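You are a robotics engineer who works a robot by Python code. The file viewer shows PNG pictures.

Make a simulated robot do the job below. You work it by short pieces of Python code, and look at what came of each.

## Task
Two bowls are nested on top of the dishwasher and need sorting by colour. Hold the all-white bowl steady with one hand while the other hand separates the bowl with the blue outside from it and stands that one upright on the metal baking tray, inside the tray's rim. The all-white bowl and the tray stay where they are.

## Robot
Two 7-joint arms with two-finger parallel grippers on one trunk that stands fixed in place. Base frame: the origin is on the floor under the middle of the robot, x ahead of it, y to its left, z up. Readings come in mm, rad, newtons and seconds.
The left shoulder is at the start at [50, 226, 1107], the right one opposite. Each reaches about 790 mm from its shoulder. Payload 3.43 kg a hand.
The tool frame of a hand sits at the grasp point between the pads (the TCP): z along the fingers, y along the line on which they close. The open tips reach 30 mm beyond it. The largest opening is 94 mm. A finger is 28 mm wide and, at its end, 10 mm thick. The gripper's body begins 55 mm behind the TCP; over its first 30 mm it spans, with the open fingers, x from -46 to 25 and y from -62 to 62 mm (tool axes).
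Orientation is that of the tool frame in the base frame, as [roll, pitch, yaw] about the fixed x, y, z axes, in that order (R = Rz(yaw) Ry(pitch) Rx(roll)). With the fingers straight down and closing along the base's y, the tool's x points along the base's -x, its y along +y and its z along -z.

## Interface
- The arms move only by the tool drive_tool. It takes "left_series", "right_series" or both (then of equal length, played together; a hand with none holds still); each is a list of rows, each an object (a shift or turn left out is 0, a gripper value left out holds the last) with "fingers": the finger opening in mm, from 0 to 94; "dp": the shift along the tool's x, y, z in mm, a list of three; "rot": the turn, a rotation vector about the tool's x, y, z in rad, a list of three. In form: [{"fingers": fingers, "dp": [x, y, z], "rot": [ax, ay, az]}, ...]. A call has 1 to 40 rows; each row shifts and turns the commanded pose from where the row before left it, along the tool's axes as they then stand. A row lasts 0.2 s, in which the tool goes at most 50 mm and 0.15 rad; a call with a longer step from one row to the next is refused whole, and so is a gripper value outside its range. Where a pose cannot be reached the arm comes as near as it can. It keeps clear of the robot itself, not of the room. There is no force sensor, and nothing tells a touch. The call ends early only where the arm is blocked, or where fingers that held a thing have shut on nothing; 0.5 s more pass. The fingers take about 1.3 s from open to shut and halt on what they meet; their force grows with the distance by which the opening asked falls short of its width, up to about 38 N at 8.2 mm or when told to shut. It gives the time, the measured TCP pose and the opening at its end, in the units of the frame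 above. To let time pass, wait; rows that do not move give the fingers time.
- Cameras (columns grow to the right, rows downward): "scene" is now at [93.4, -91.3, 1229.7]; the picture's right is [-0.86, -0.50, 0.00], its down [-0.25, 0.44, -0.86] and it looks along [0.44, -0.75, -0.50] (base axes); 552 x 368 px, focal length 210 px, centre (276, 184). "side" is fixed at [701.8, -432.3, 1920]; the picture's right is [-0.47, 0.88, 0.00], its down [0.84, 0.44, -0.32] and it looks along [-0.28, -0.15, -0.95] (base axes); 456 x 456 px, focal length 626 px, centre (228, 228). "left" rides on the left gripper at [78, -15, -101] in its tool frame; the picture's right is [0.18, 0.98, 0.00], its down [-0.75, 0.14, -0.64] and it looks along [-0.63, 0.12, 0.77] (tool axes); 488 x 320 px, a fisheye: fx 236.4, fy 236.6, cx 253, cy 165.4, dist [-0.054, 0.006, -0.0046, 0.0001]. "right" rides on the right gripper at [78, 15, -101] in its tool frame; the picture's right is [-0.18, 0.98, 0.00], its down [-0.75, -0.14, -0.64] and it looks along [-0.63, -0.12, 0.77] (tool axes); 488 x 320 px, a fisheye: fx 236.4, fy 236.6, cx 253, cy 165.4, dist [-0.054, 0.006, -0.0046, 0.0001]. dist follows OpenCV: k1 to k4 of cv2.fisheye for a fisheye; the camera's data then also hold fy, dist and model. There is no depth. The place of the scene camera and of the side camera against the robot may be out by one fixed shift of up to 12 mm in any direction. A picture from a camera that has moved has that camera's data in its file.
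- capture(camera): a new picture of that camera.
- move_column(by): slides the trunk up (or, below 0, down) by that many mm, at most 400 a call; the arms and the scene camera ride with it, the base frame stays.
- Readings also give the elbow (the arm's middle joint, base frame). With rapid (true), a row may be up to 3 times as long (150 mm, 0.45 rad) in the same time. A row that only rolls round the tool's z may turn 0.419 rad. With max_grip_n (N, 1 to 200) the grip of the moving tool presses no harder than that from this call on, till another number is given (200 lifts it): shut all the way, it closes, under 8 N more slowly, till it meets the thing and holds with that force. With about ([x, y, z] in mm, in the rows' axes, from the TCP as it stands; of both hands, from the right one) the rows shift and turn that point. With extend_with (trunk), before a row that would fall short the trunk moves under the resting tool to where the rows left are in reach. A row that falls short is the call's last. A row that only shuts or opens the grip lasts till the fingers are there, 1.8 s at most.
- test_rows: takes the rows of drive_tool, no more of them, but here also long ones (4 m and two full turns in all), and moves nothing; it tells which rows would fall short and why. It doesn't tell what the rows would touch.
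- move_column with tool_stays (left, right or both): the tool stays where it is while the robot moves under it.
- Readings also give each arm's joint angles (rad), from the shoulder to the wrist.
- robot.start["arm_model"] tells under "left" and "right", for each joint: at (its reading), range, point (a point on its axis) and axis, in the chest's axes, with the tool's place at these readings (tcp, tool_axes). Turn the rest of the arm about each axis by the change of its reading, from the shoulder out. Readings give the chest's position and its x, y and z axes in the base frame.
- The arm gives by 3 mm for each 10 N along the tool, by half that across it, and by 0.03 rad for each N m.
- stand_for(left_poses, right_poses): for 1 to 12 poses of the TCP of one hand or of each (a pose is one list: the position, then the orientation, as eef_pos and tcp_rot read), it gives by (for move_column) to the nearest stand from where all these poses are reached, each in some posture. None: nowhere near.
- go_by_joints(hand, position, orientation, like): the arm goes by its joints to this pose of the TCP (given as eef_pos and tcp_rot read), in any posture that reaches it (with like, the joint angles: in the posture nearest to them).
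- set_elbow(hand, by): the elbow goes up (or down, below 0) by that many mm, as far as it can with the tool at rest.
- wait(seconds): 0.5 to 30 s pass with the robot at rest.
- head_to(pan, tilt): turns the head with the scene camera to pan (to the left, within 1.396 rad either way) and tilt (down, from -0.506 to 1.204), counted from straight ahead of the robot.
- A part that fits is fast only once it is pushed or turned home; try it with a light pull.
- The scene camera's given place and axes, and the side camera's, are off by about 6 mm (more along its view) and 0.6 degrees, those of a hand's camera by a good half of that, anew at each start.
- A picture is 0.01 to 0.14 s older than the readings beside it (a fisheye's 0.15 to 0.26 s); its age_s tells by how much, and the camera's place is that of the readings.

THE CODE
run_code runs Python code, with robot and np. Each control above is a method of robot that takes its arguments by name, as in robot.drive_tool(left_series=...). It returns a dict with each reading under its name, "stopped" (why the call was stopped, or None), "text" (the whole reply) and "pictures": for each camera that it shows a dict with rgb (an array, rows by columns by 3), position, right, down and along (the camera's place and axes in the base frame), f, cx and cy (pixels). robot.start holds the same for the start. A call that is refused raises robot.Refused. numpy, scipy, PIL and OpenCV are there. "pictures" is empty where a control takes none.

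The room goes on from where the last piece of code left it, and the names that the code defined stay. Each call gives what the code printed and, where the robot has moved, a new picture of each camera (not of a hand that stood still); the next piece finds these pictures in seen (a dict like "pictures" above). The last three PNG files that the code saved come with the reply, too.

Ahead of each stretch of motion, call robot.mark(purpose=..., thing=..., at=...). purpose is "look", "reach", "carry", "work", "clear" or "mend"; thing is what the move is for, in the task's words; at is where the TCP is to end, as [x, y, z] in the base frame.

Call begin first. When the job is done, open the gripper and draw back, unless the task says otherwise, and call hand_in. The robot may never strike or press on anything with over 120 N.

Request:
begin()

```text
The code runs in /workdir/runs/start0.
time_s: 0.0
left_eef_pos: [404.4, -63.8, 1148.2]
left_tcp_rot: [-3.141, -0.001, 3.14]
left_finger_gap: 94.3
left_joint angles: [2.049, -0.005, -1.428, 1.223, -1.152, 1.848, -1.819]
left_elbow: [320.6, 203.7, 1250.1]
right_eef_pos: [251.3, -323.2, 1127.8]
right_tcp_rot: [3.141, 0.001, 3.142]
right_finger_gap: 94.0
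right_joint angles: [0.248, 1.948, 0.41, 2.199, -0.857, 1.836, -2.381]
right_elbow: [37.3, -503.7, 1231.7]
trunk travel left (down, up): [-135.0, 132.0]
chest position: [0.2, -0.7, 1107.6]
chest axes: [[1.0, 0.0, 0.0], [0.0, 1.0, 0.0], [0.0, 0.0, 1.0]]
head pan, tilt: [-1.042, 0.529]
at 0 s; pictures: scene, right, left, side
```

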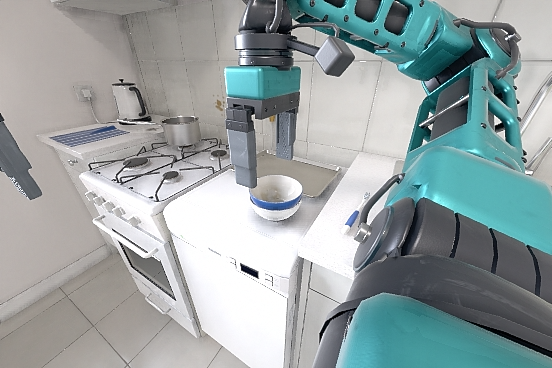

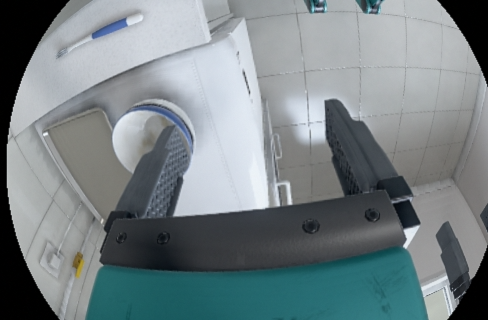

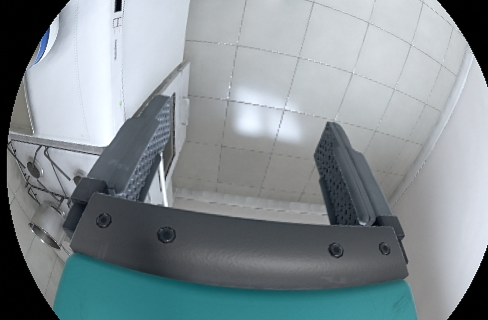

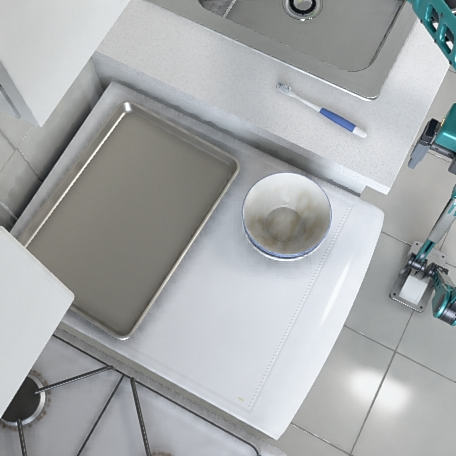

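```python
import json, cv2
from PIL import Image
S=robot.start
for k,v in S.items():
    if k not in('pictures','text'): print(k, v)
for k,p in S['pictures'].items():
    print(k,{a:b for a,b in p.items() if a!='rgb'})
def crop(p,box,s,name):
    im=Image.fromarray(np.asarray(p['rgb']).astype(np.uint8)).crop(box)
    im=im.resize((im.width*s,im.height*s),Image.BICUBIC); im.save(name)
P=S['pictures']
crop(P['scene'],(220,140,350,240),8,'a.png')
crop(P['side'],(220,150,350,280),8,'b.png')
crop(P['right'],(90,80,220,200),8,'c.png')
```

```text
stopped None
time_s 0.0
left_eef_pos [404.4, -63.8, 1148.2]
left_tcp_rot [-3.141, -0.001, 3.14]
left_finger_gap 94.3
left_joint angles [2.049, -0.005, -1.428, 1.223, -1.152, 1.848, -1.819]
left_elbow [320.6, 203.7, 1250.1]
right_eef_pos [251.3, -323.2, 1127.8]
right_tcp_rot [3.141, 0.001, 3.142]
right_finger_gap 94.0
right_joint angles [0.248, 1.948, 0.41, 2.199, -0.857, 1.836, -2.381]
right_elbow [37.3, -503.7, 1231.7]
trunk travel left (down, up) [-135.0, 132.0]
chest position [0.2, -0.7, 1107.6]
chest axes [[1.0, 0.0, 0.0], [0.0, 1.0, 0.0], [0.0, 0.0, 1.0]]
head pan, tilt [-1.042, 0.529]
arm_model {'left': {'at': [2.04954, -0.00436, -1.4275, 1.22382, -1.15227, 1.84795, -1.81846], 'range': [[-1.15192, 2.96706], [-0.40143, 2.56563], [-2.56563, 2.56563], [0.03491, 2.51327], [-2.86234, 2.86234], [-2.00713, 2.00713], [-3.00197, 3.00197]], 'point': [[50.0, 161.2, 0.0], [50.0, 225.6, 0.0], [130.9, 225.2, 42.0], [318.3, 204.5, 142.4], [357.7, 123.4, 176.0], [404.9, -62.9, 230.8], [404.9, -63.0, 175.8]], 'axis': [[0.0, -1.0, 0.0], [-0.4606, 0.0, 0.8876], [-0.8876, 0.0044, -0.4606], [0.4553, -0.1428, -0.8788], [-0.2364, 0.9322, -0.2739], [0.9693, 0.2458, -0.0001], [0.0, 0.0003, 1.0]], 'slides': [False, False, False, False, False, False, False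], 'tcp': [404.9, -63.0, 40.8], 'tool_axes': [[-1.0, -0.0006, 0.0], [-0.0006, 1.0, -0.0003], [0.0, -0.0003, -1.0]]}, 'right': {'at': [0.24696, 1.94796, 0.40945, 2.19877, -0.85731, 1.83591, -2.38133], 'range': [[-1.15192, 2.96706], [-0.40143, 2.56563], [-2.56563, 2.56563], [0.03491, 2.51327], [-2.86234, 2.86234], [-2.00713, 2.00713], [-3.00197, 3.00197]], 'point': [[50.0, -161.2, 0.0], [50.0, -225.6, 0.0], [41.8, -310.4, 32.5], [38.6, -505.1, 120.2], [112.4, -455.9, 157.4], [252.2, -323.0, 209.9], [252.2, -323.0, 154.9]], 'axis': [[0.0, -1.0, 0.0], [-0.9697, 0.0, -0.2445], [-0.09, -0.9297, 0.3571], [-0.5946, 0.3378, 0.7296], [0.6995, 0.6649, 0.2621], [-0.689, 0.7248, 0.0], [0.0, 0.0, -1.0]], 'slides': [False, False, False, False, False, False, False], 'tcp': [252.2, -323.0, 19.9], 'tool_axes': [[-1.0, 0.0002, 0.0], [0.0002, 1.0, 0.0], [0.0, 0.0, -1.0]]}}
scene {'position': array([  93.4,  -91.3, 1229.7]), 'right': array([-0.8635, -0.5043,  0.    ]), 'down': array([-0.2541,  0.4351, -0.8638]), 'along': array([ 0.4356, -0.7459, -0.5039]), 'f': 209.5, 'cx': 276.0, 'cy': 184.0, 'age_s': 0.111}
right {'position': array([ 173.4, -310. , 1228.4]), 'right': array([0.1854, 0.9827, 0.001 ]), 'down': array([ 0.7539, -0.1429,  0.6413]), 'along': array([ 0.6303, -0.1181, -0.7673]), 'f': 236.4, 'cx': 253.0, 'cy': 165.4, 'fy': 236.6, 'dist': array([-0.054 ,  0.006 , -0.0046,  0.0001]), 'model': 'fisheye', 'age_s': 0.172}
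left {'position': array([ 328.3,  -78.9, 1249.5]), 'right': array([-1.849e-01,  9.828e-01, -2.000e-04]), 'down': array([0.7537, 0.1419, 0.6416]), 'along': array([ 0.6306,  0.1186, -0.767 ]), 'f': 236.4, 'cx': 253.0, 'cy': 165.4, 'fy': 236.6, 'dist': array([-0.054 ,  0.006 , -0.0046,  0.0001]), 'model': 'fisheye', 'age_s': 0.248}
side {'position': array([ 701.8, -432.3, 1920. ]), 'right': array([-0.4675,  0.884 ,  0.    ]), 'down': array([ 0.8376,  0.4429, -0.3198]), 'along': array([-0.2827, -0.1495, -0.9475]), 'f': 626.4, 'cx': 228.0, 'cy': 228.0, 'age_s': 0.111}
at 0 s; pictures: a.png, b.png, c.png
```

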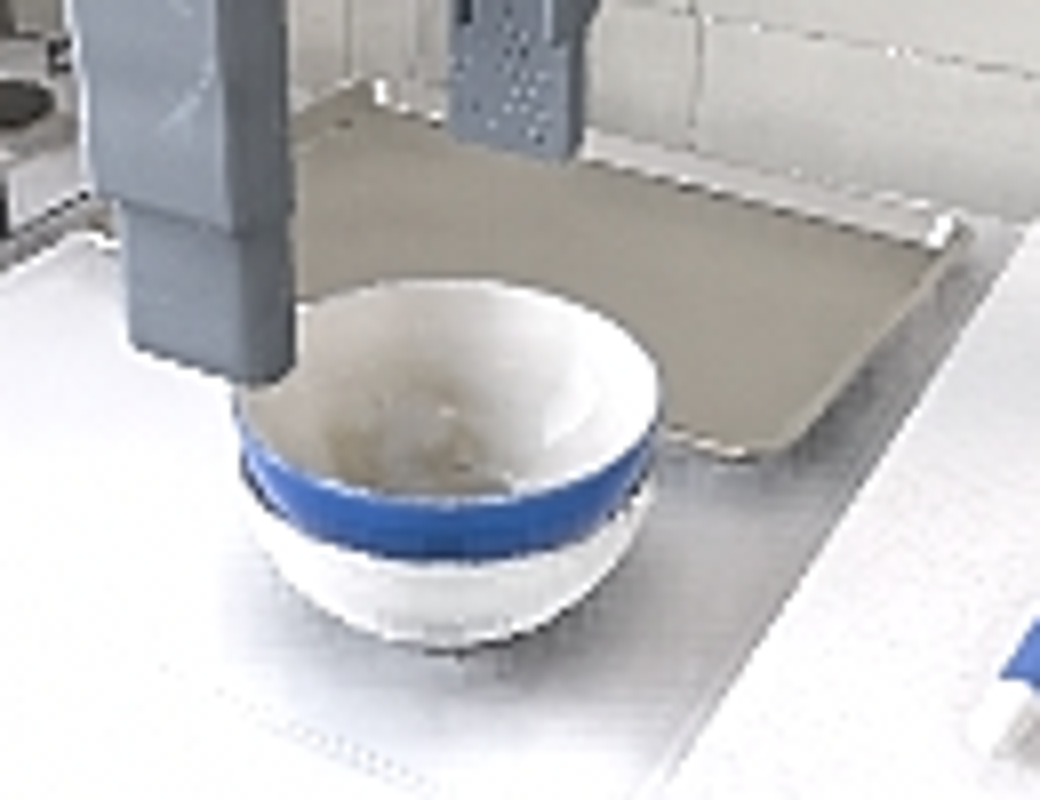

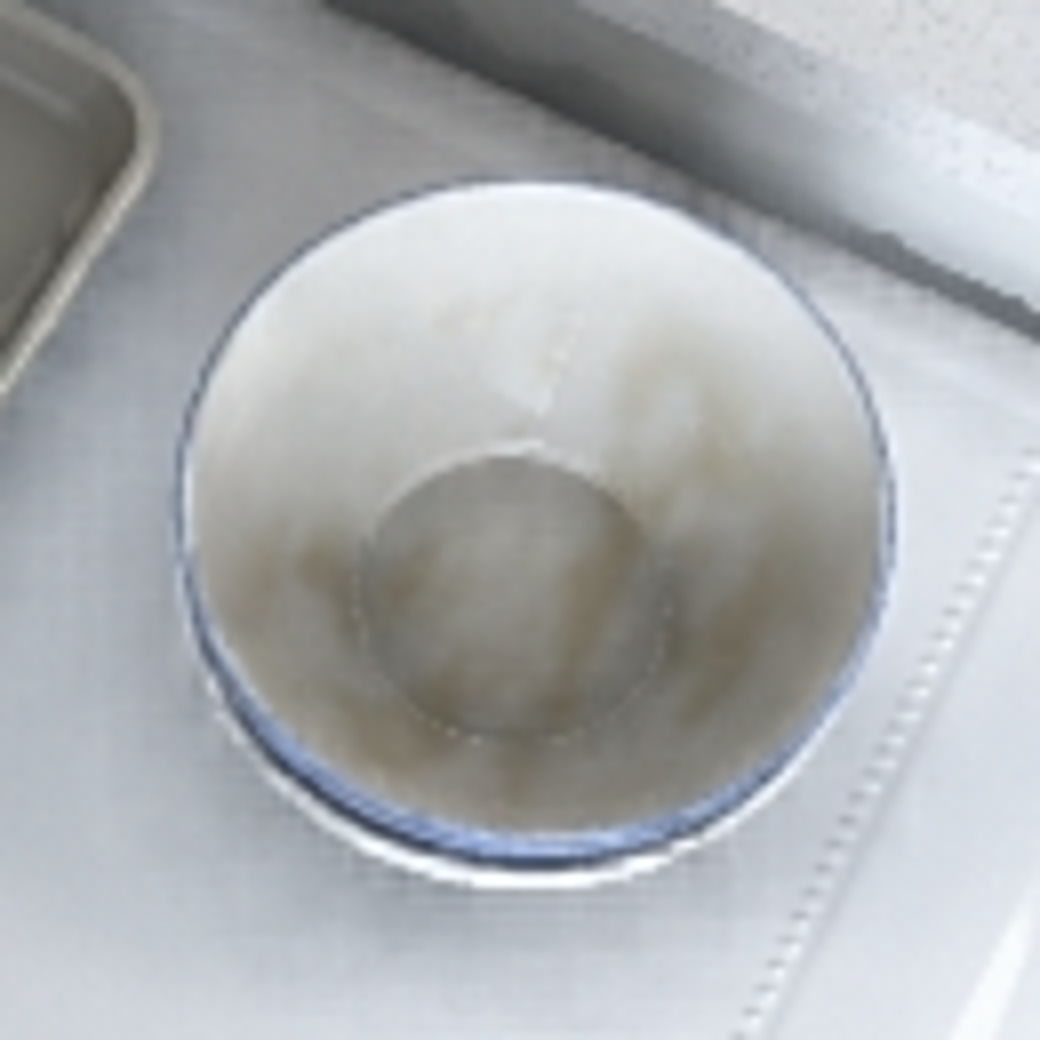

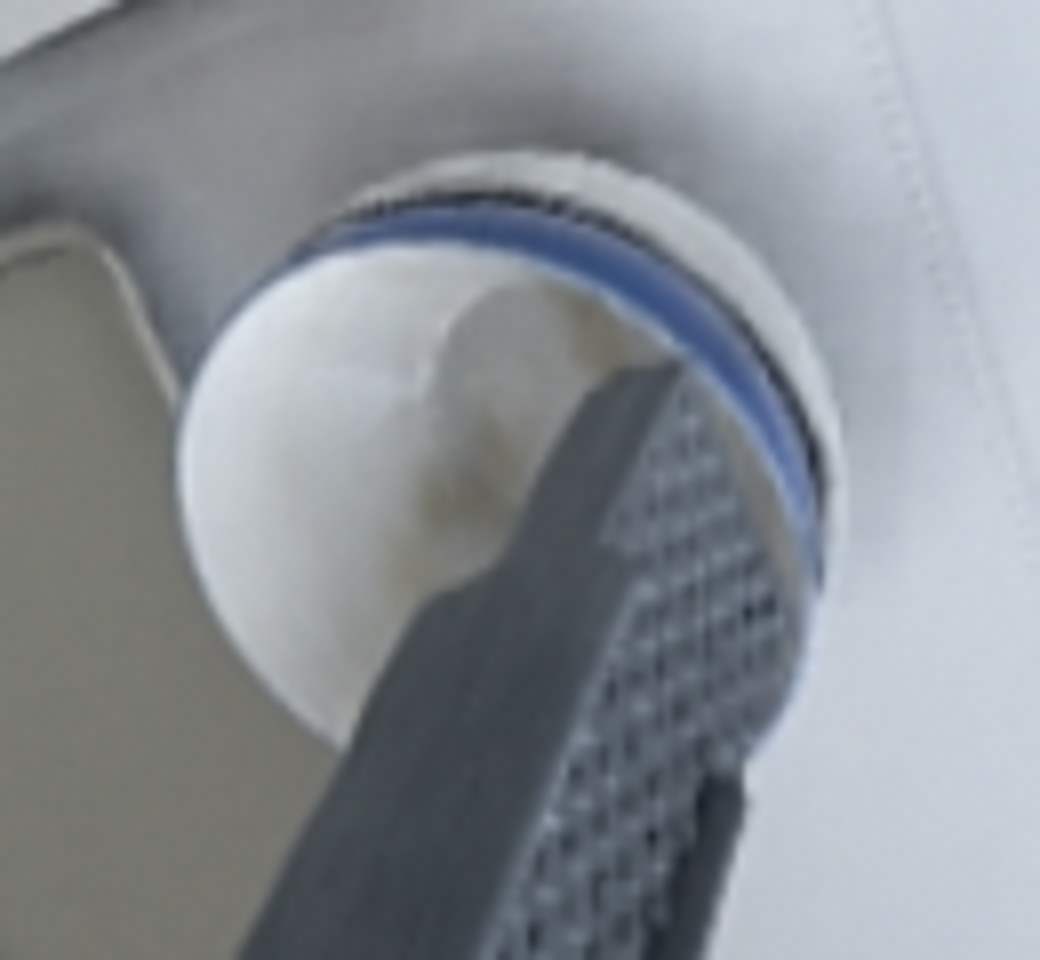

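```python
from scipy.optimize import least_squares
from scipy.spatial.transform import Rotation as Rot
def ray(p,u,v):
    if p.get('model')=='fisheye':
        K=np.array([[p['f'],0,p['cx']],[0,p['fy'],p['cy']],[0,0,1.]])
        x=(u-p['cx'])/p['f']; y=(v-p['cy'])/p['fy']; td=np.hypot(x,y); k=p['dist']; t=td
        for i in range(30): t=td/(1+k[0]*t**2+k[1]*t**4+k[2]*t**6+k[3]*t**8)
        d=np.array([np.sin(t)*x/td,np.sin(t)*y/td,np.cos(t)])
    else:
        d=np.array([(u-p['cx'])/p['f'],(v-p['cy'])/p['f'],1.])
    d=d[0]*p['right']+d[1]*p['down']+d[2]*p['along']
    return np.array(p['position'],float),d/np.linalg.norm(d)
def proj(p,X):
    X=np.atleast_2d(X)-p['position']
    x,y,z=X@p['right'],X@p['down'],X@p['along']
    if p.get('model')=='fisheye':
        r=np.hypot(x,y); t=np.arctan2(r,z); k=p['dist']
        td=t*(1+k[0]*t**2+k[1]*t**4+k[2]*t**6+k[3]*t**8)
        return np.stack([p['cx']+p['f']*td*x/r,p['cy']+p['fy']*td*y/r],1)
    return np.stack([p['cx']+p['f']*x/z,p['cy']+p['f']*y/z],1)
def onz(p,u,v,z):
    o,d=ray(p,u,v); return o+d*(z-o[2])/d[2]
def tri(obs):
    A=np.zeros((3,3));b=np.zeros(3);R=[]
    for p,u,v in obs:
        o,d=ray(p,u,v);M=np.eye(3)-np.outer(d,d);A+=M;b+=M@o;R.append((o,M))
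    X=np.linalg.solve(A,b); return X,[round(float(np.linalg.norm(M@(X-o))),1) for o,M in R]
def cp(pts,x0,y0,s=8): return [(x0+a/s,y0+b/s) for a,b in pts]
rim={'side':cp([(530,178),(400,198),(290,265),(205,385),(180,520),(200,620),(290,750),(400,815),(540,838),(680,812),(790,735),(870,620),(892,510),(865,385),(790,275),(670,200)],220,150),
'scene':cp([(450,279),(350,287),(560,300),(630,340),(662,395),(640,440),(560,485),(450,503),(350,488),(270,450),(236,400)],220,140),
'right':cp([(180,450),(200,365),(260,295),(340,255),(430,240),(530,260),(620,310),(700,380),(780,485),(812,580),(795,690),(195,570),(255,675),(330,745)],90,80)}
def fitc(obs,x0):
    def f(x):
        r=[]
        for p,pts in obs:
            for u,v in pts:
                q=onz(p,u,v,x[2]); r.append(np.hypot(q[0]-x[0],q[1]-x[1])-x[3])
        return r
    s=least_squares(f,x0); return s.x.round(1),np.sqrt(np.mean(s.fun**2)).round(2)
for ks in (['side','scene'],['side','right'],['scene','right'],['side','scene','right']):
    print(ks,fitc([(P[k],rim[k]) for k in ks],[350,-520,930,70]))
for z in (920,930,940,950,960):
  for k in rim:
    q=np.array([onz(P[k],u,v,z) for u,v in rim[k]])
    s=least_squares(lambda x:np.hypot(q[:,0]-x[0],q[:,1]-x[1])-x[2],[350,-520,70]); print(z,k,s.x.round(1),np.std(s.fun).round(2))
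crop(P['side'],(0,0,456,456),3,'a.png')
crop(P['scene'],(140,110,420,368),4,'b.png')
crop(P['right'],(0,0,300,240),4,'c.png')
```

```text
['side', 'scene'] (array([ 338.7, -512.8,  935. ,   73.2]), np.float64(1.88))
['side', 'right'] (array([ 343. , -511.4,  946.6,   72.3]), np.float64(1.69))
['scene', 'right'] (array([ 353.5, -527.3,  923.6,   75.7]), np.float64(2.76))
['side', 'scene', 'right'] (array([ 341.7, -513.5,  937. ,   72.6]), np.float64(4.27))
920 side [ 332.1 -514.7   75.3] 0.89
920 scene [ 352.5 -533.2   75.7] 1.53
920 right [ 359.8 -529.2   78.1] 0.81
930 side [ 335.8 -513.9   74.5] 0.88
930 scene [ 344.2 -519.    73.2] 1.48
930 right [ 353.8 -522.1   75.5] 0.79
940 side [ 339.5 -513.1   73.8] 0.88
940 scene [ 335.8 -504.7   70.8] 1.43
940 right [ 347.7 -515.    73. ] 0.76
950 side [ 343.2 -512.3   73. ] 0.87
950 scene [ 327.4 -490.4   68.4] 1.38
950 right [ 341.7 -507.8   70.5] 0.73
960 side [ 346.9 -511.4   72.3] 0.86
960 scene [ 319.  -476.2   65.9] 1.33
960 right [ 335.6 -500.7   67.9] 0.71
at 0 s; pictures: a.png, b.png, c.png
```

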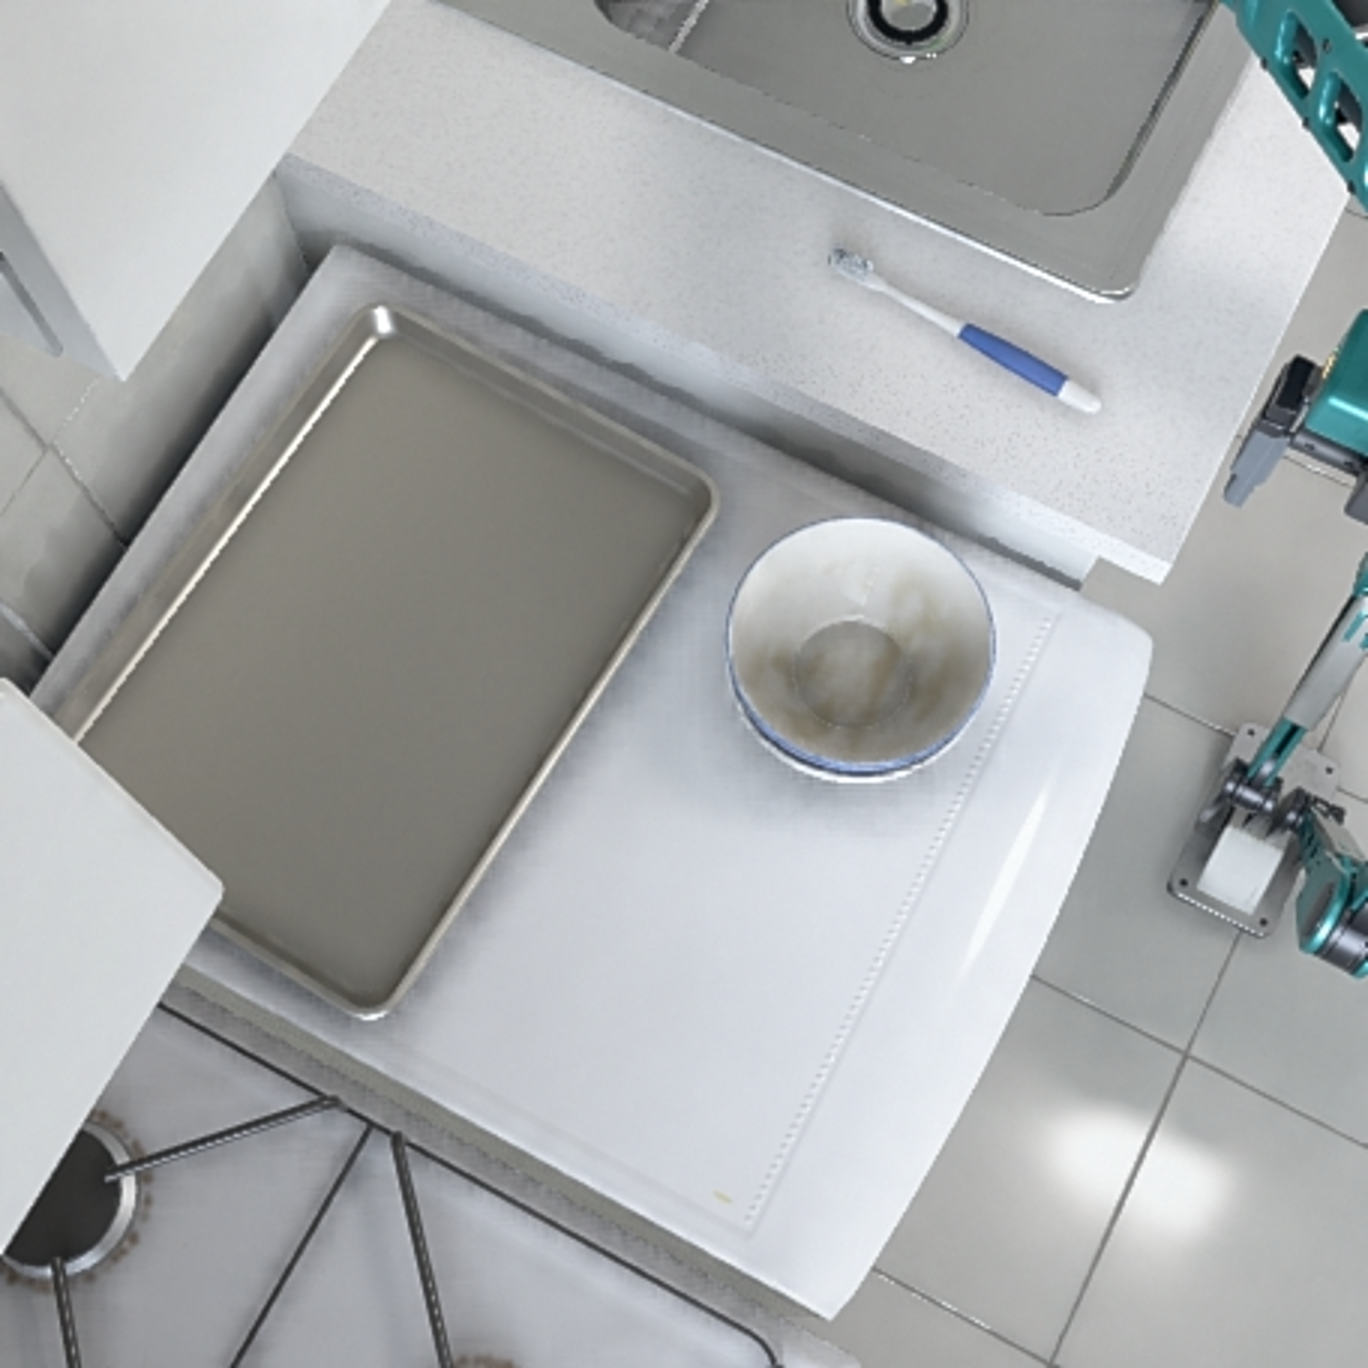

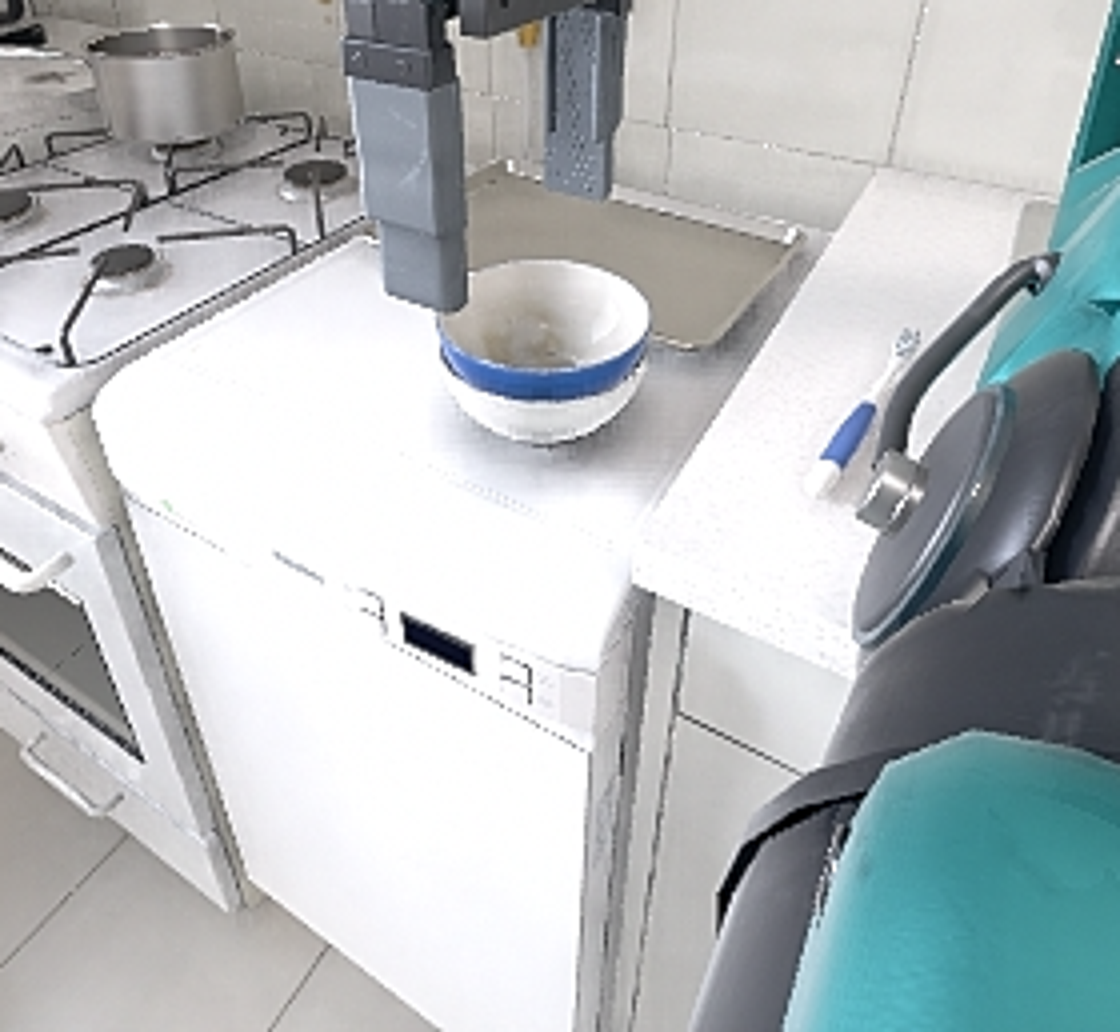

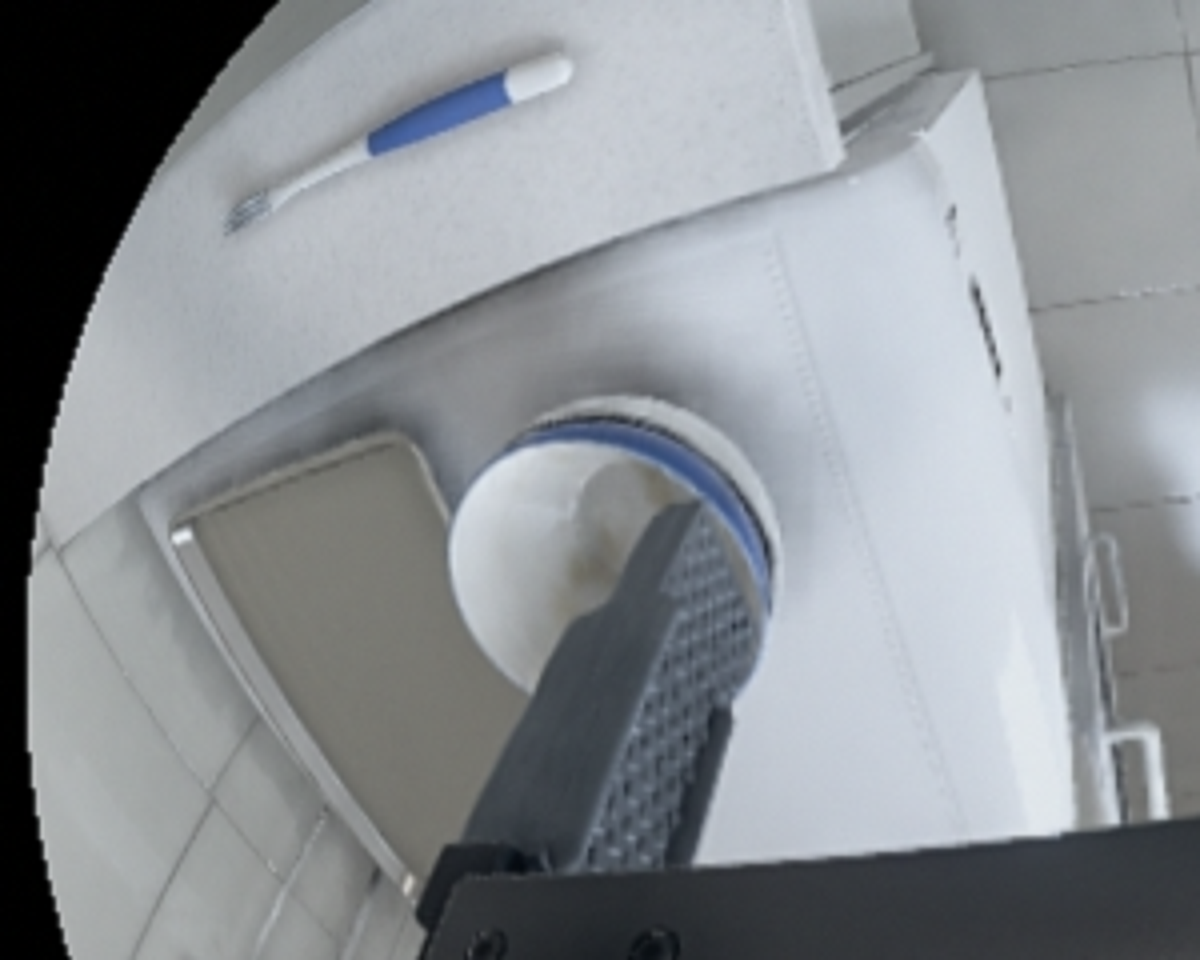

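```python
sd=lambda a,b:(P['side'],a/3,b/3)
sc=lambda a,b:(P['scene'],140+a/4,110+b/4)
rh=lambda a,b:(P['right'],a/4,b/4)
F={'brush blue/white end':[sd(1062,385),sc(830,461),rh(507,87)],
'brush blue neck':[sd(962,330),sc(866,404),rh(369,146)],
'brush head':[sd(850,263),sc(907,343),rh(250,210)],
'tray near corner':[sd(714,488),sc(700,348),rh(400,436)],
'tray far corner':[sd(378,306),sc(801,226),rh(173,521)],
'tray far-left':[sc(502,161),rh(406,893)],
'tray near-left':[sd(374,1017),sc(360,235)],
'counter corner':[sd(1162,583),sc(636,541),rh(832,167)],
'counter back':[sd(287,153),sc(879,168)],
'display':[sc(438,643),rh(985,327)],
}
for k,o in F.items():
    X,e=tri(o); print(k,X.round(1),e, [tri([o[i],o[j]])[0].round(0) for i in range(len(o)) for j in range(i)] if len(o)>2 else '')
for n,(a,b) in {'dw front-left':(832,1318),'dw front right':(1150,640),'dw back right':(335,243),'front mid':(1035,970),'dots r':(1052,620),'dots l':(748,1222)}.items():
    print(n,onz(P['side'],a/3,b/3,850).round(0))
crop(P['left'],(0,0,200,260),4,'a.png')
crop(P['side'],(396,100,456,200),10,'b.png')
crop(P['scene'],(0,0,552,368),2,'c.png')
```

```text
brush blue/white end [ 136.7 -479.2  919.2] [3.6, 3.0, 4.6] [array([ 134., -478.,  918.]), array([ 140., -477.,  929.]), array([ 138., -488.,  907.])]
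brush blue neck [ 130.2 -547.5  916.7] [4.0, 3.8, 4.4] [array([ 128., -547.,  915.]), array([ 133., -545.,  926.]), array([ 132., -562.,  902.])]
brush head [ 121.3 -626.4  917.9] [4.3, 2.5, 4.7] [array([ 118., -627.,  917.]), array([ 124., -625.,  923.]), array([ 123., -640.,  906.])]
tray near corner [ 268.2 -641.2  858.5] [4.7, 4.9, 5.0] [array([ 265., -642.,  855.]), array([ 269., -639.,  867.]), array([ 278., -666.,  835.])]
tray far corner [ 255.6 -888.2  861.1] [3.8, 1.7, 4.1] [array([ 255., -889.,  864.]), array([ 255., -890.,  858.]), array([ 252., -862.,  874.])]
tray far-left [ 675.9 -976.   822. ] [0.9, 0.9] 
tray near-left [ 642.  -661.5  853.5] [1.4, 1.4] 
counter corner [ 211.5 -378.7  904.2] [3.6, 4.2, 1.6] [array([ 211., -378.,  904.]), array([ 214., -378.,  905.]), array([ 210., -380.,  905.])]
counter back [ 205.3 -977.7  905.4] [1.3, 1.3] 
display [ 324.7 -352.6  780.6] [2.0, 2.0] 
dw front-left [ 664. -362.  850.]
dw front right [ 226. -365.  850.]
dw back right [ 220. -944.  850.]
front mid [ 441. -343.  850.]
dots r [ 242. -423.  850.]
dots l [ 641. -425.  850.]
at 0 s; pictures: a.png, b.png, c.png
```

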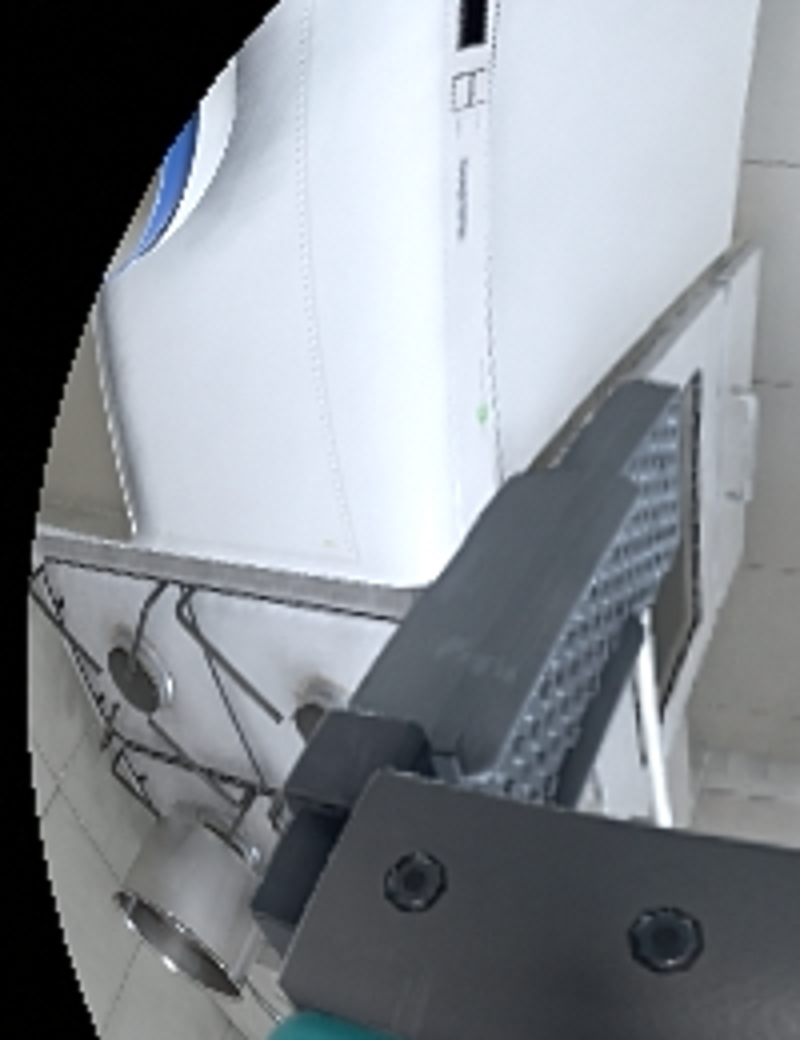

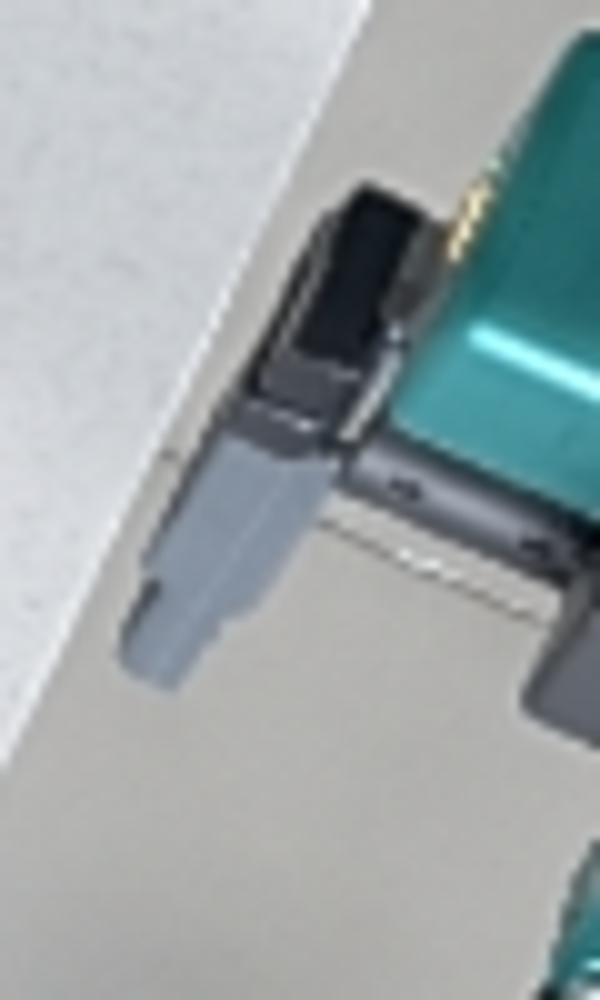

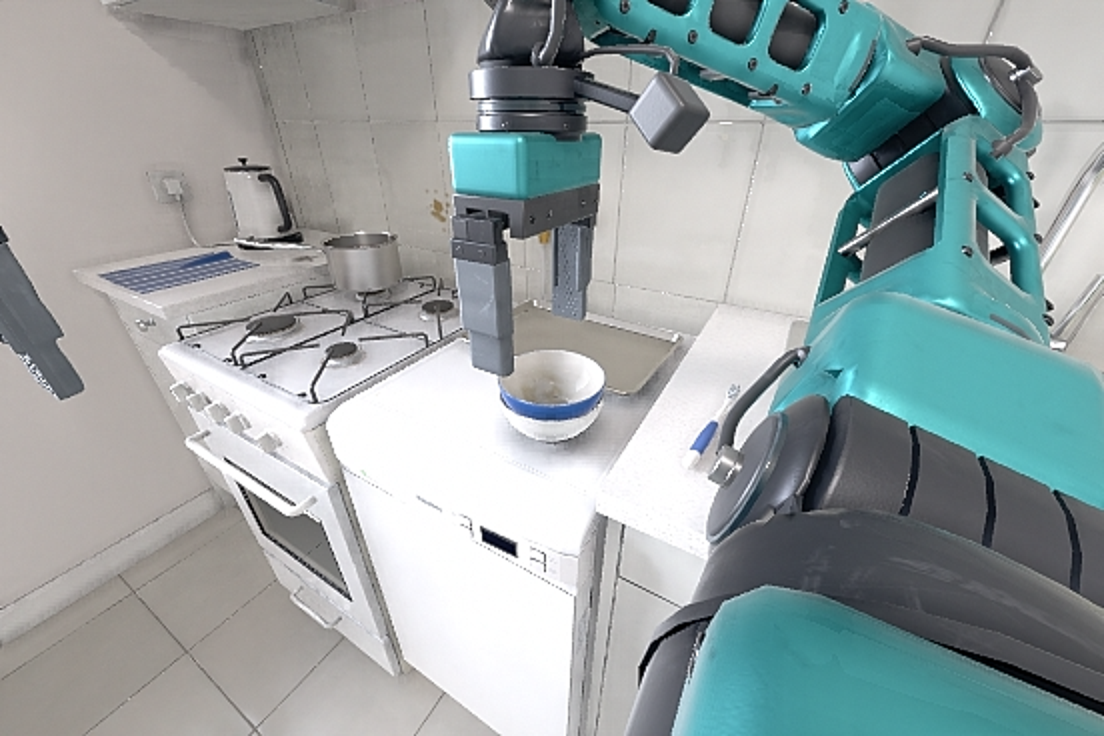

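```python
def Rm(e): return Rot.from_euler('xyz',e).as_matrix()
def eul(R): return Rot.from_matrix(R).as_euler('xyz')
def pose(p,R): return [float(v) for v in list(p)+list(eul(R))]
def leftR(az,pitch):
    # az: direction from bowl centre to the hand; camera up
    a=np.radians(az);t=np.radians(pitch);o=np.array([np.cos(a),np.sin(a),0]);up=np.array([0,0,1.])
    z=-o*np.cos(t)-up*np.sin(t); x=up*np.cos(t)-o*np.sin(t); return np.stack([x,np.cross(z,x),z],1)
def leftpose(C,az,pitch,zc,r,half=46,back=0):
    R=leftR(az,pitch);a=np.radians(az);o=np.array([np.cos(a),np.sin(a),0])
    corner=np.array([C[0],C[1],zc])+o*np.sqrt(r*r-half*half)
    return corner-R@np.array([14,0,30+back]),R
def rightR(az,tilt):
    a=np.radians(az);t=np.radians(tilt);o=np.array([np.cos(a),np.sin(a),0]);up=np.array([0,0,1.])
    z=-up*np.cos(t)-o*np.sin(t); y=o*np.cos(t)-up*np.sin(t); return np.stack([np.cross(y,z),y,z],1)
def rightpose(C,az,tilt,zr,r,depth):
    R=rightR(az,tilt);a=np.radians(az);o=np.array([np.cos(a),np.sin(a),0])
    return np.array([C[0],C[1],zr])+o*r+R[:,2]*(depth-30),R
C=np.array([343,-513.])
for az in (80,90,100,110):
  for pitch in (10,20,30):
    r=robot.stand_for(left_poses=[pose(*leftpose(C,az,pitch,900,70)),pose(*leftpose(C,az,pitch,900,70,back=70))])
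    print(az,pitch,leftpose(C,az,pitch,900,70)[0].round(),r['text'][:200])
for az in (150,180,200):
    print(az,robot.stand_for(right_poses=[pose(*rightpose(C,az,12,938,71,16))])['text'])
for az in (120,150,180):
  for T in ((380,-765),(440,-770)):
    print(az,T,robot.stand_for(right_poses=[pose(*rightpose(T,az,12,916,71,16))])['text'])
```

```text
80 10 [ 358. -430.  891.] by: None
80 20 [ 358. -429.  897.] by: None
80 30 [ 358. -429.  903.] by: None
90 10 [ 343. -428.  891.] by: None
90 20 [ 343. -427.  897.] by: None
90 30 [ 343. -427.  903.] by: None
100 10 [ 328. -430.  891.] by: None
100 20 [ 328. -429.  897.] by: None
100 30 [ 328. -429.  903.] by: None
110 10 [ 314. -433.  891.] by: None
110 20 [ 314. -432.  897.] by: None
110 30 [ 314. -432.  903.] by: None
150 by: 0.0
180 by: 0.0
200 by: 0.0
120 (380, -765) by: 0.0
120 (440, -770) by: 0.0
150 (380, -765) by: 0.0
150 (440, -770) by: 0.0
180 (380, -765) by: None
180 (440, -770) by: None
at 0 s; pictures: scene, side
```

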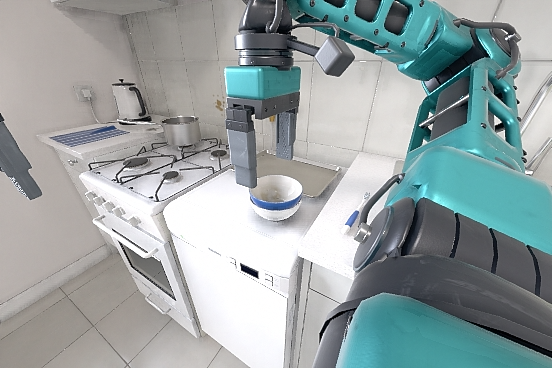

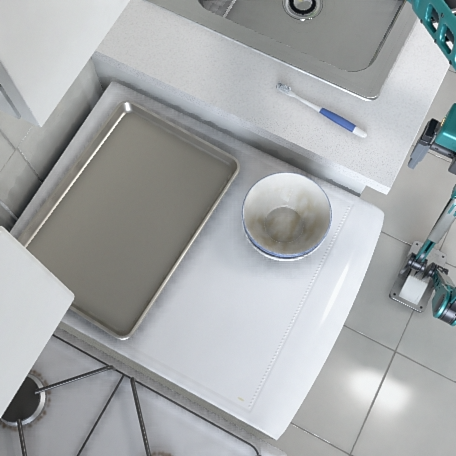

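```python
def cap(cam,n=1):
    L=[robot.capture(camera=cam)['pictures'][cam] for i in range(n)]
    p=dict(L[-1]); p['rgb']=np.mean([np.asarray(q['rgb'],float) for q in L],0); return p
P0={k:cap(k,4) for k in ('scene','side','right','left')}
def circ(c,z,r,n=90): 
    a=np.linspace(0,2*np.pi,n,endpoint=False); return np.stack([c[0]+r*np.cos(a),c[1]+r*np.sin(a),np.full(n,z)],1)
def over(p,box,s,name,sets=(),lo=0,hi=255):
    a=np.clip((np.asarray(p['rgb'],float)-lo)/(hi-lo)*255,0,255).astype(np.uint8)
    im=Image.fromarray(a).crop(box); im=np.array(im.resize((im.width*s,im.height*s),Image.BICUBIC))
    off=0.5 if p.get('model')=='fisheye' else 0
    for X,col in sets:
        for u,v in proj(p,X): cv2.circle(im,(int(round((u+off-box[0])*s)),int(round((v+off-box[1])*s))),2,col,-1)
    Image.fromarray(im).save(name)
over(P0['scene'],(240,165,315,235),14,'a.png',[(circ((340,-512),935,72),(255,0,0)),(circ((340,-512),913,72),(0,200,0)),(circ((340,-512),840,35),(255,0,255))],lo=120)
over(P0['side'],(230,160,345,275),9,'b.png',[(circ((338,-513.5),935,74),(255,0,0)),(circ((338,-513.5),913,74),(0,200,0)),(circ((338,-513.5),870,33),(255,0,255))])
over(P0['right'],(100,85,215,190),9,'c.png',[(circ((347.7,-515),940,73),(255,0,0)),(circ((347.7,-515),918,73),(0,200,0)),(circ((347.7,-515),875,33),(255,0,255))])
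```

```text
at 0 s; pictures: a.png, b.png, c.png
```

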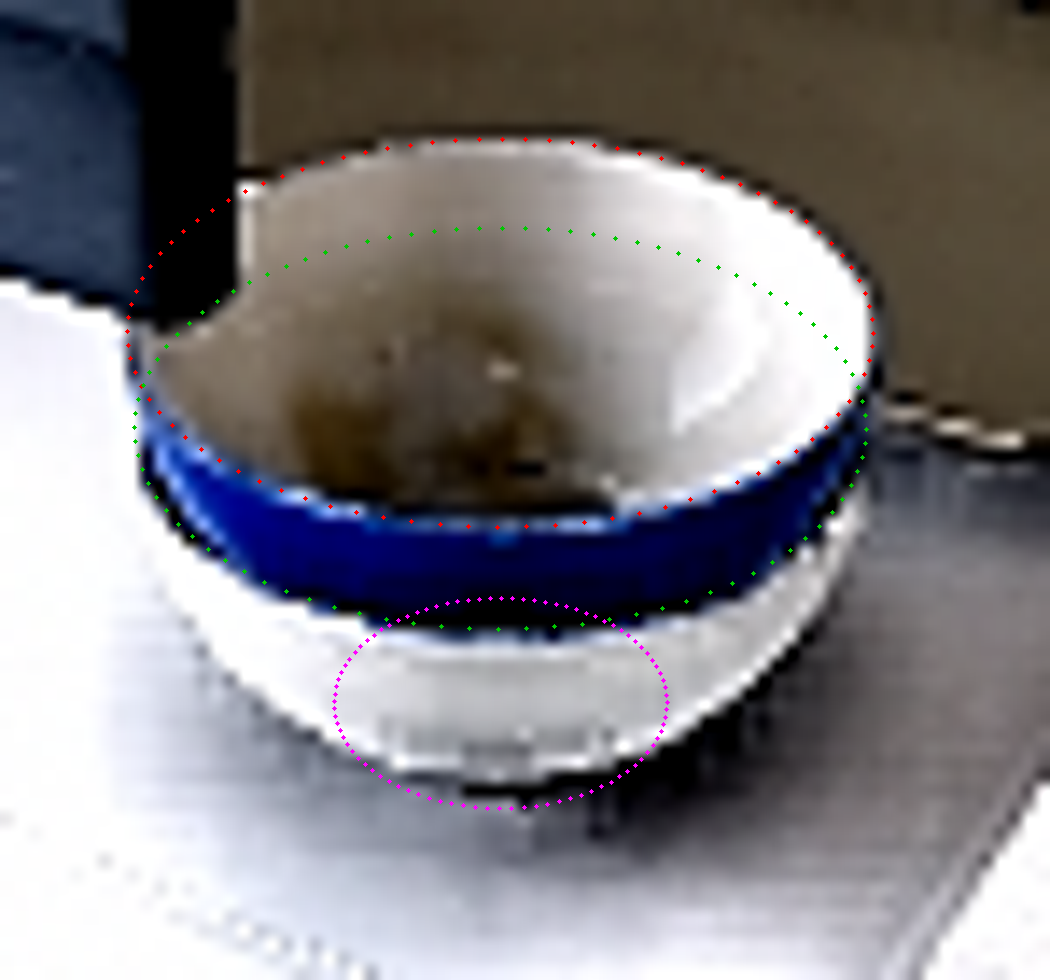

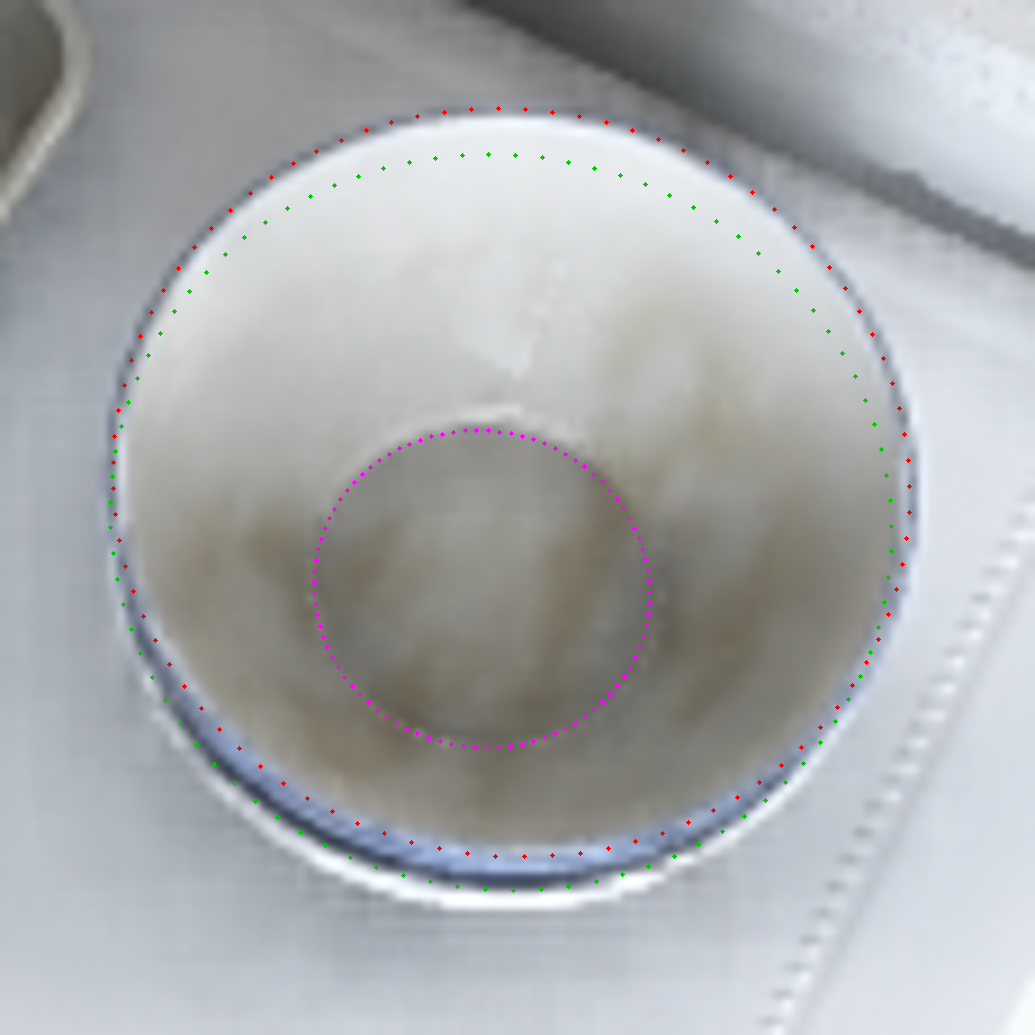

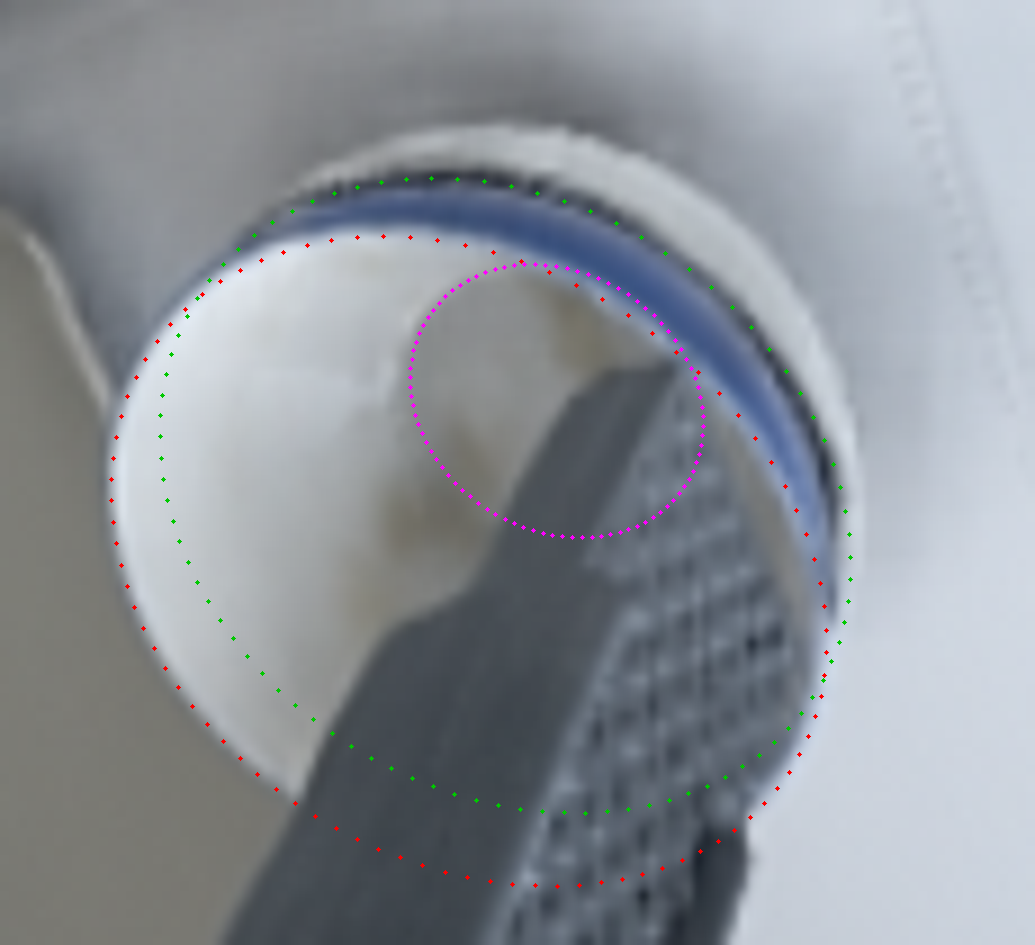

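```python
AM=S['arm_model']
def fk(h,q,chest=(0.2,-0.7,1107.6),full=False):
    m=AM[h];R=np.eye(3);t=np.zeros(3);pts=[]
    for i in range(7):
        p=np.array(m['point'][i]);a=np.array(m['axis'][i]);a=a/np.linalg.norm(a)
        pts.append(R@p+t+chest)
        Ri=Rot.from_rotvec(a*(q[i]-m['at'][i])).as_matrix()
        t=t+R@(p-Ri@p);R=R@Ri
    p=R@np.array(m['tcp'])+t+chest;Rt=R@np.array(m['tool_axes']).T
    return (p,Rt,np.array(pts)) if full else (p,Rt)
from scipy.optimize import minimize
rng=np.random.default_rng(0)
lim=np.array(AM['left']['range'])
for cz in (1107,1040,973):
  for tp in ([0,0,30],[14,57,30]):
    best=[]
    for i in range(8):
        q0=lim[:,0]+rng.random(7)*(lim[:,1]-lim[:,0])
        def f(q):
            p,R=fk('left',q,(0.2,-0.7,cz));x=p+R@np.array(tp)
            return np.hypot(*(x[:2]-C))+0.05*(x[2]-908)**2
        s=minimize(f,q0,bounds=lim);best.append((s.fun,s.x))
    fv,q=min(best,key=lambda b:b[0]);p,R,pts=fk('left',q,(0.2,-0.7,cz),True)
    print(cz,tp,round(fv,1),q.round(2),p.round(),R[:,2].round(2),pts[3].round(),pts[5].round())
```

```text
1107 [0, 0, 30] 92.0 [ 0.96 -0.4  -1.57  1.1   0.   -0.07 -2.28] [ 329. -392.  911.] [ 0.12 -0.99 -0.08] [273.  88. 951.] [ 307. -204.  927.]
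1107 [14, 57, 30] 84.3 [ 0.96 -0.4  -1.57  1.1   2.37 -0.21 -1.62] [ 279. -391.  913.] [-0.14 -0.99 -0.07] [273.  88. 951.] [ 307. -204.  927.]
1040 [0, 0, 30] 88.2 [ 1.14 -0.4  -1.58  1.15  2.86  0.07 -1.77] [ 334. -395.  909.] [ 0.08 -1.   -0.02] [297.  88. 926.] [ 319. -206.  914.]
1040 [14, 57, 30] 80.5 [ 1.14 -0.4  -1.57  1.15 -0.21  0.19  1.39] [ 287. -393.  923.] [-0.17 -0.98  0.04] [297.  88. 926.] [ 320. -206.  916.]
973 [0, 0, 30] 86.8 [ 1.35 -0.4  -1.57  1.19  0.   -0.07  1.89] [ 338. -396.  908.] [ 0.05 -1.   -0.01] [315.  88. 913.] [ 329. -207.  910.]
973 [14, 57, 30] 79.1 [ 1.35 -0.4  -1.57  1.19 -0.3   0.2   1.41] [ 288. -392.  908.] [-0.21 -0.98 -0.01] [315.  88. 913.] [ 329. -207.  910.]
at 0 s; pictures: none, as the robot has not moved
```

```python
def rollR(R,a): return R@Rot.from_rotvec([0,0,np.radians(a)]).as_matrix()
for roll in (0,90,-90,180):
  for y in (-340,-360,-375,-385,-390,-395,-400,-410):
    r=robot.stand_for(left_poses=[pose([335,y,905],rollR(leftR(92,2),roll))])
    print(roll,y,r['text'].replace('\n',' | '))
def rel(p0,R0,p1,R1,f=None):
    d={'dp':[float(v) for v in R0.T@(np.array(p1)-p0)],'rot':[float(v) for v in Rot.from_matrix(R0.T@R1).as_rotvec()]}
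    if f is not None:d['fingers']=float(f)
    return d
pL=np.array(S['left_eef_pos']);RL=Rm(S['left_tcp_rot']);pR=np.array(S['right_eef_pos']);RR=Rm(S['right_tcp_rot'])
for y in (-340,-380,-395,-410):
    r=robot.test_rows(left_series=[rel(pL,RL,[335,y,905],leftR(95,5))]);print(y,r['text'])
```

```text
0 -340 by: -100.0
0 -360 by: -100.0
0 -375 by: -100.0
0 -385 by: -100.0
0 -390 by: -100.0
0 -395 by: -100.0
0 -400 by: None
0 -410 by: None
90 -340 by: -100.0
90 -360 by: -100.0
90 -375 by: -100.0
90 -385 by: -100.0
90 -390 by: -100.0
90 -395 by: -100.0
90 -400 by: None
90 -410 by: None
-90 -340 by: -100.0
-90 -360 by: -100.0
-90 -375 by: -100.0
-90 -385 by: -100.0
-90 -390 by: -100.0
-90 -395 by: -100.0
-90 -400 by: None
-90 -410 by: None
180 -340 by: -100.0
180 -360 by: -100.0
180 -375 by: -100.0
180 -385 by: -100.0
180 -390 by: -100.0
180 -395 by: -100.0
180 -400 by: None
180 -410 by: None
-340 every row is in reach
-380 every row is in reach
-395 left hand would fall short: row 1 (row 1: the arm would meet the robot's body; short by 10.0 mm and 0.052 rad; the last pose is in reach with the trunk moved by -50.0 mm; with extend_with the robot looks for a place from which the rows are in reach)
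-410 left hand would fall short: row 1 (row 1: the arm would meet the robot's body; short by 26.0 mm and 0.14 rad; no clear posture reaches the last pose from here; with extend_with the robot looks for a place from which the rows are in reach)
at 0 s; pictures: scene, side
```

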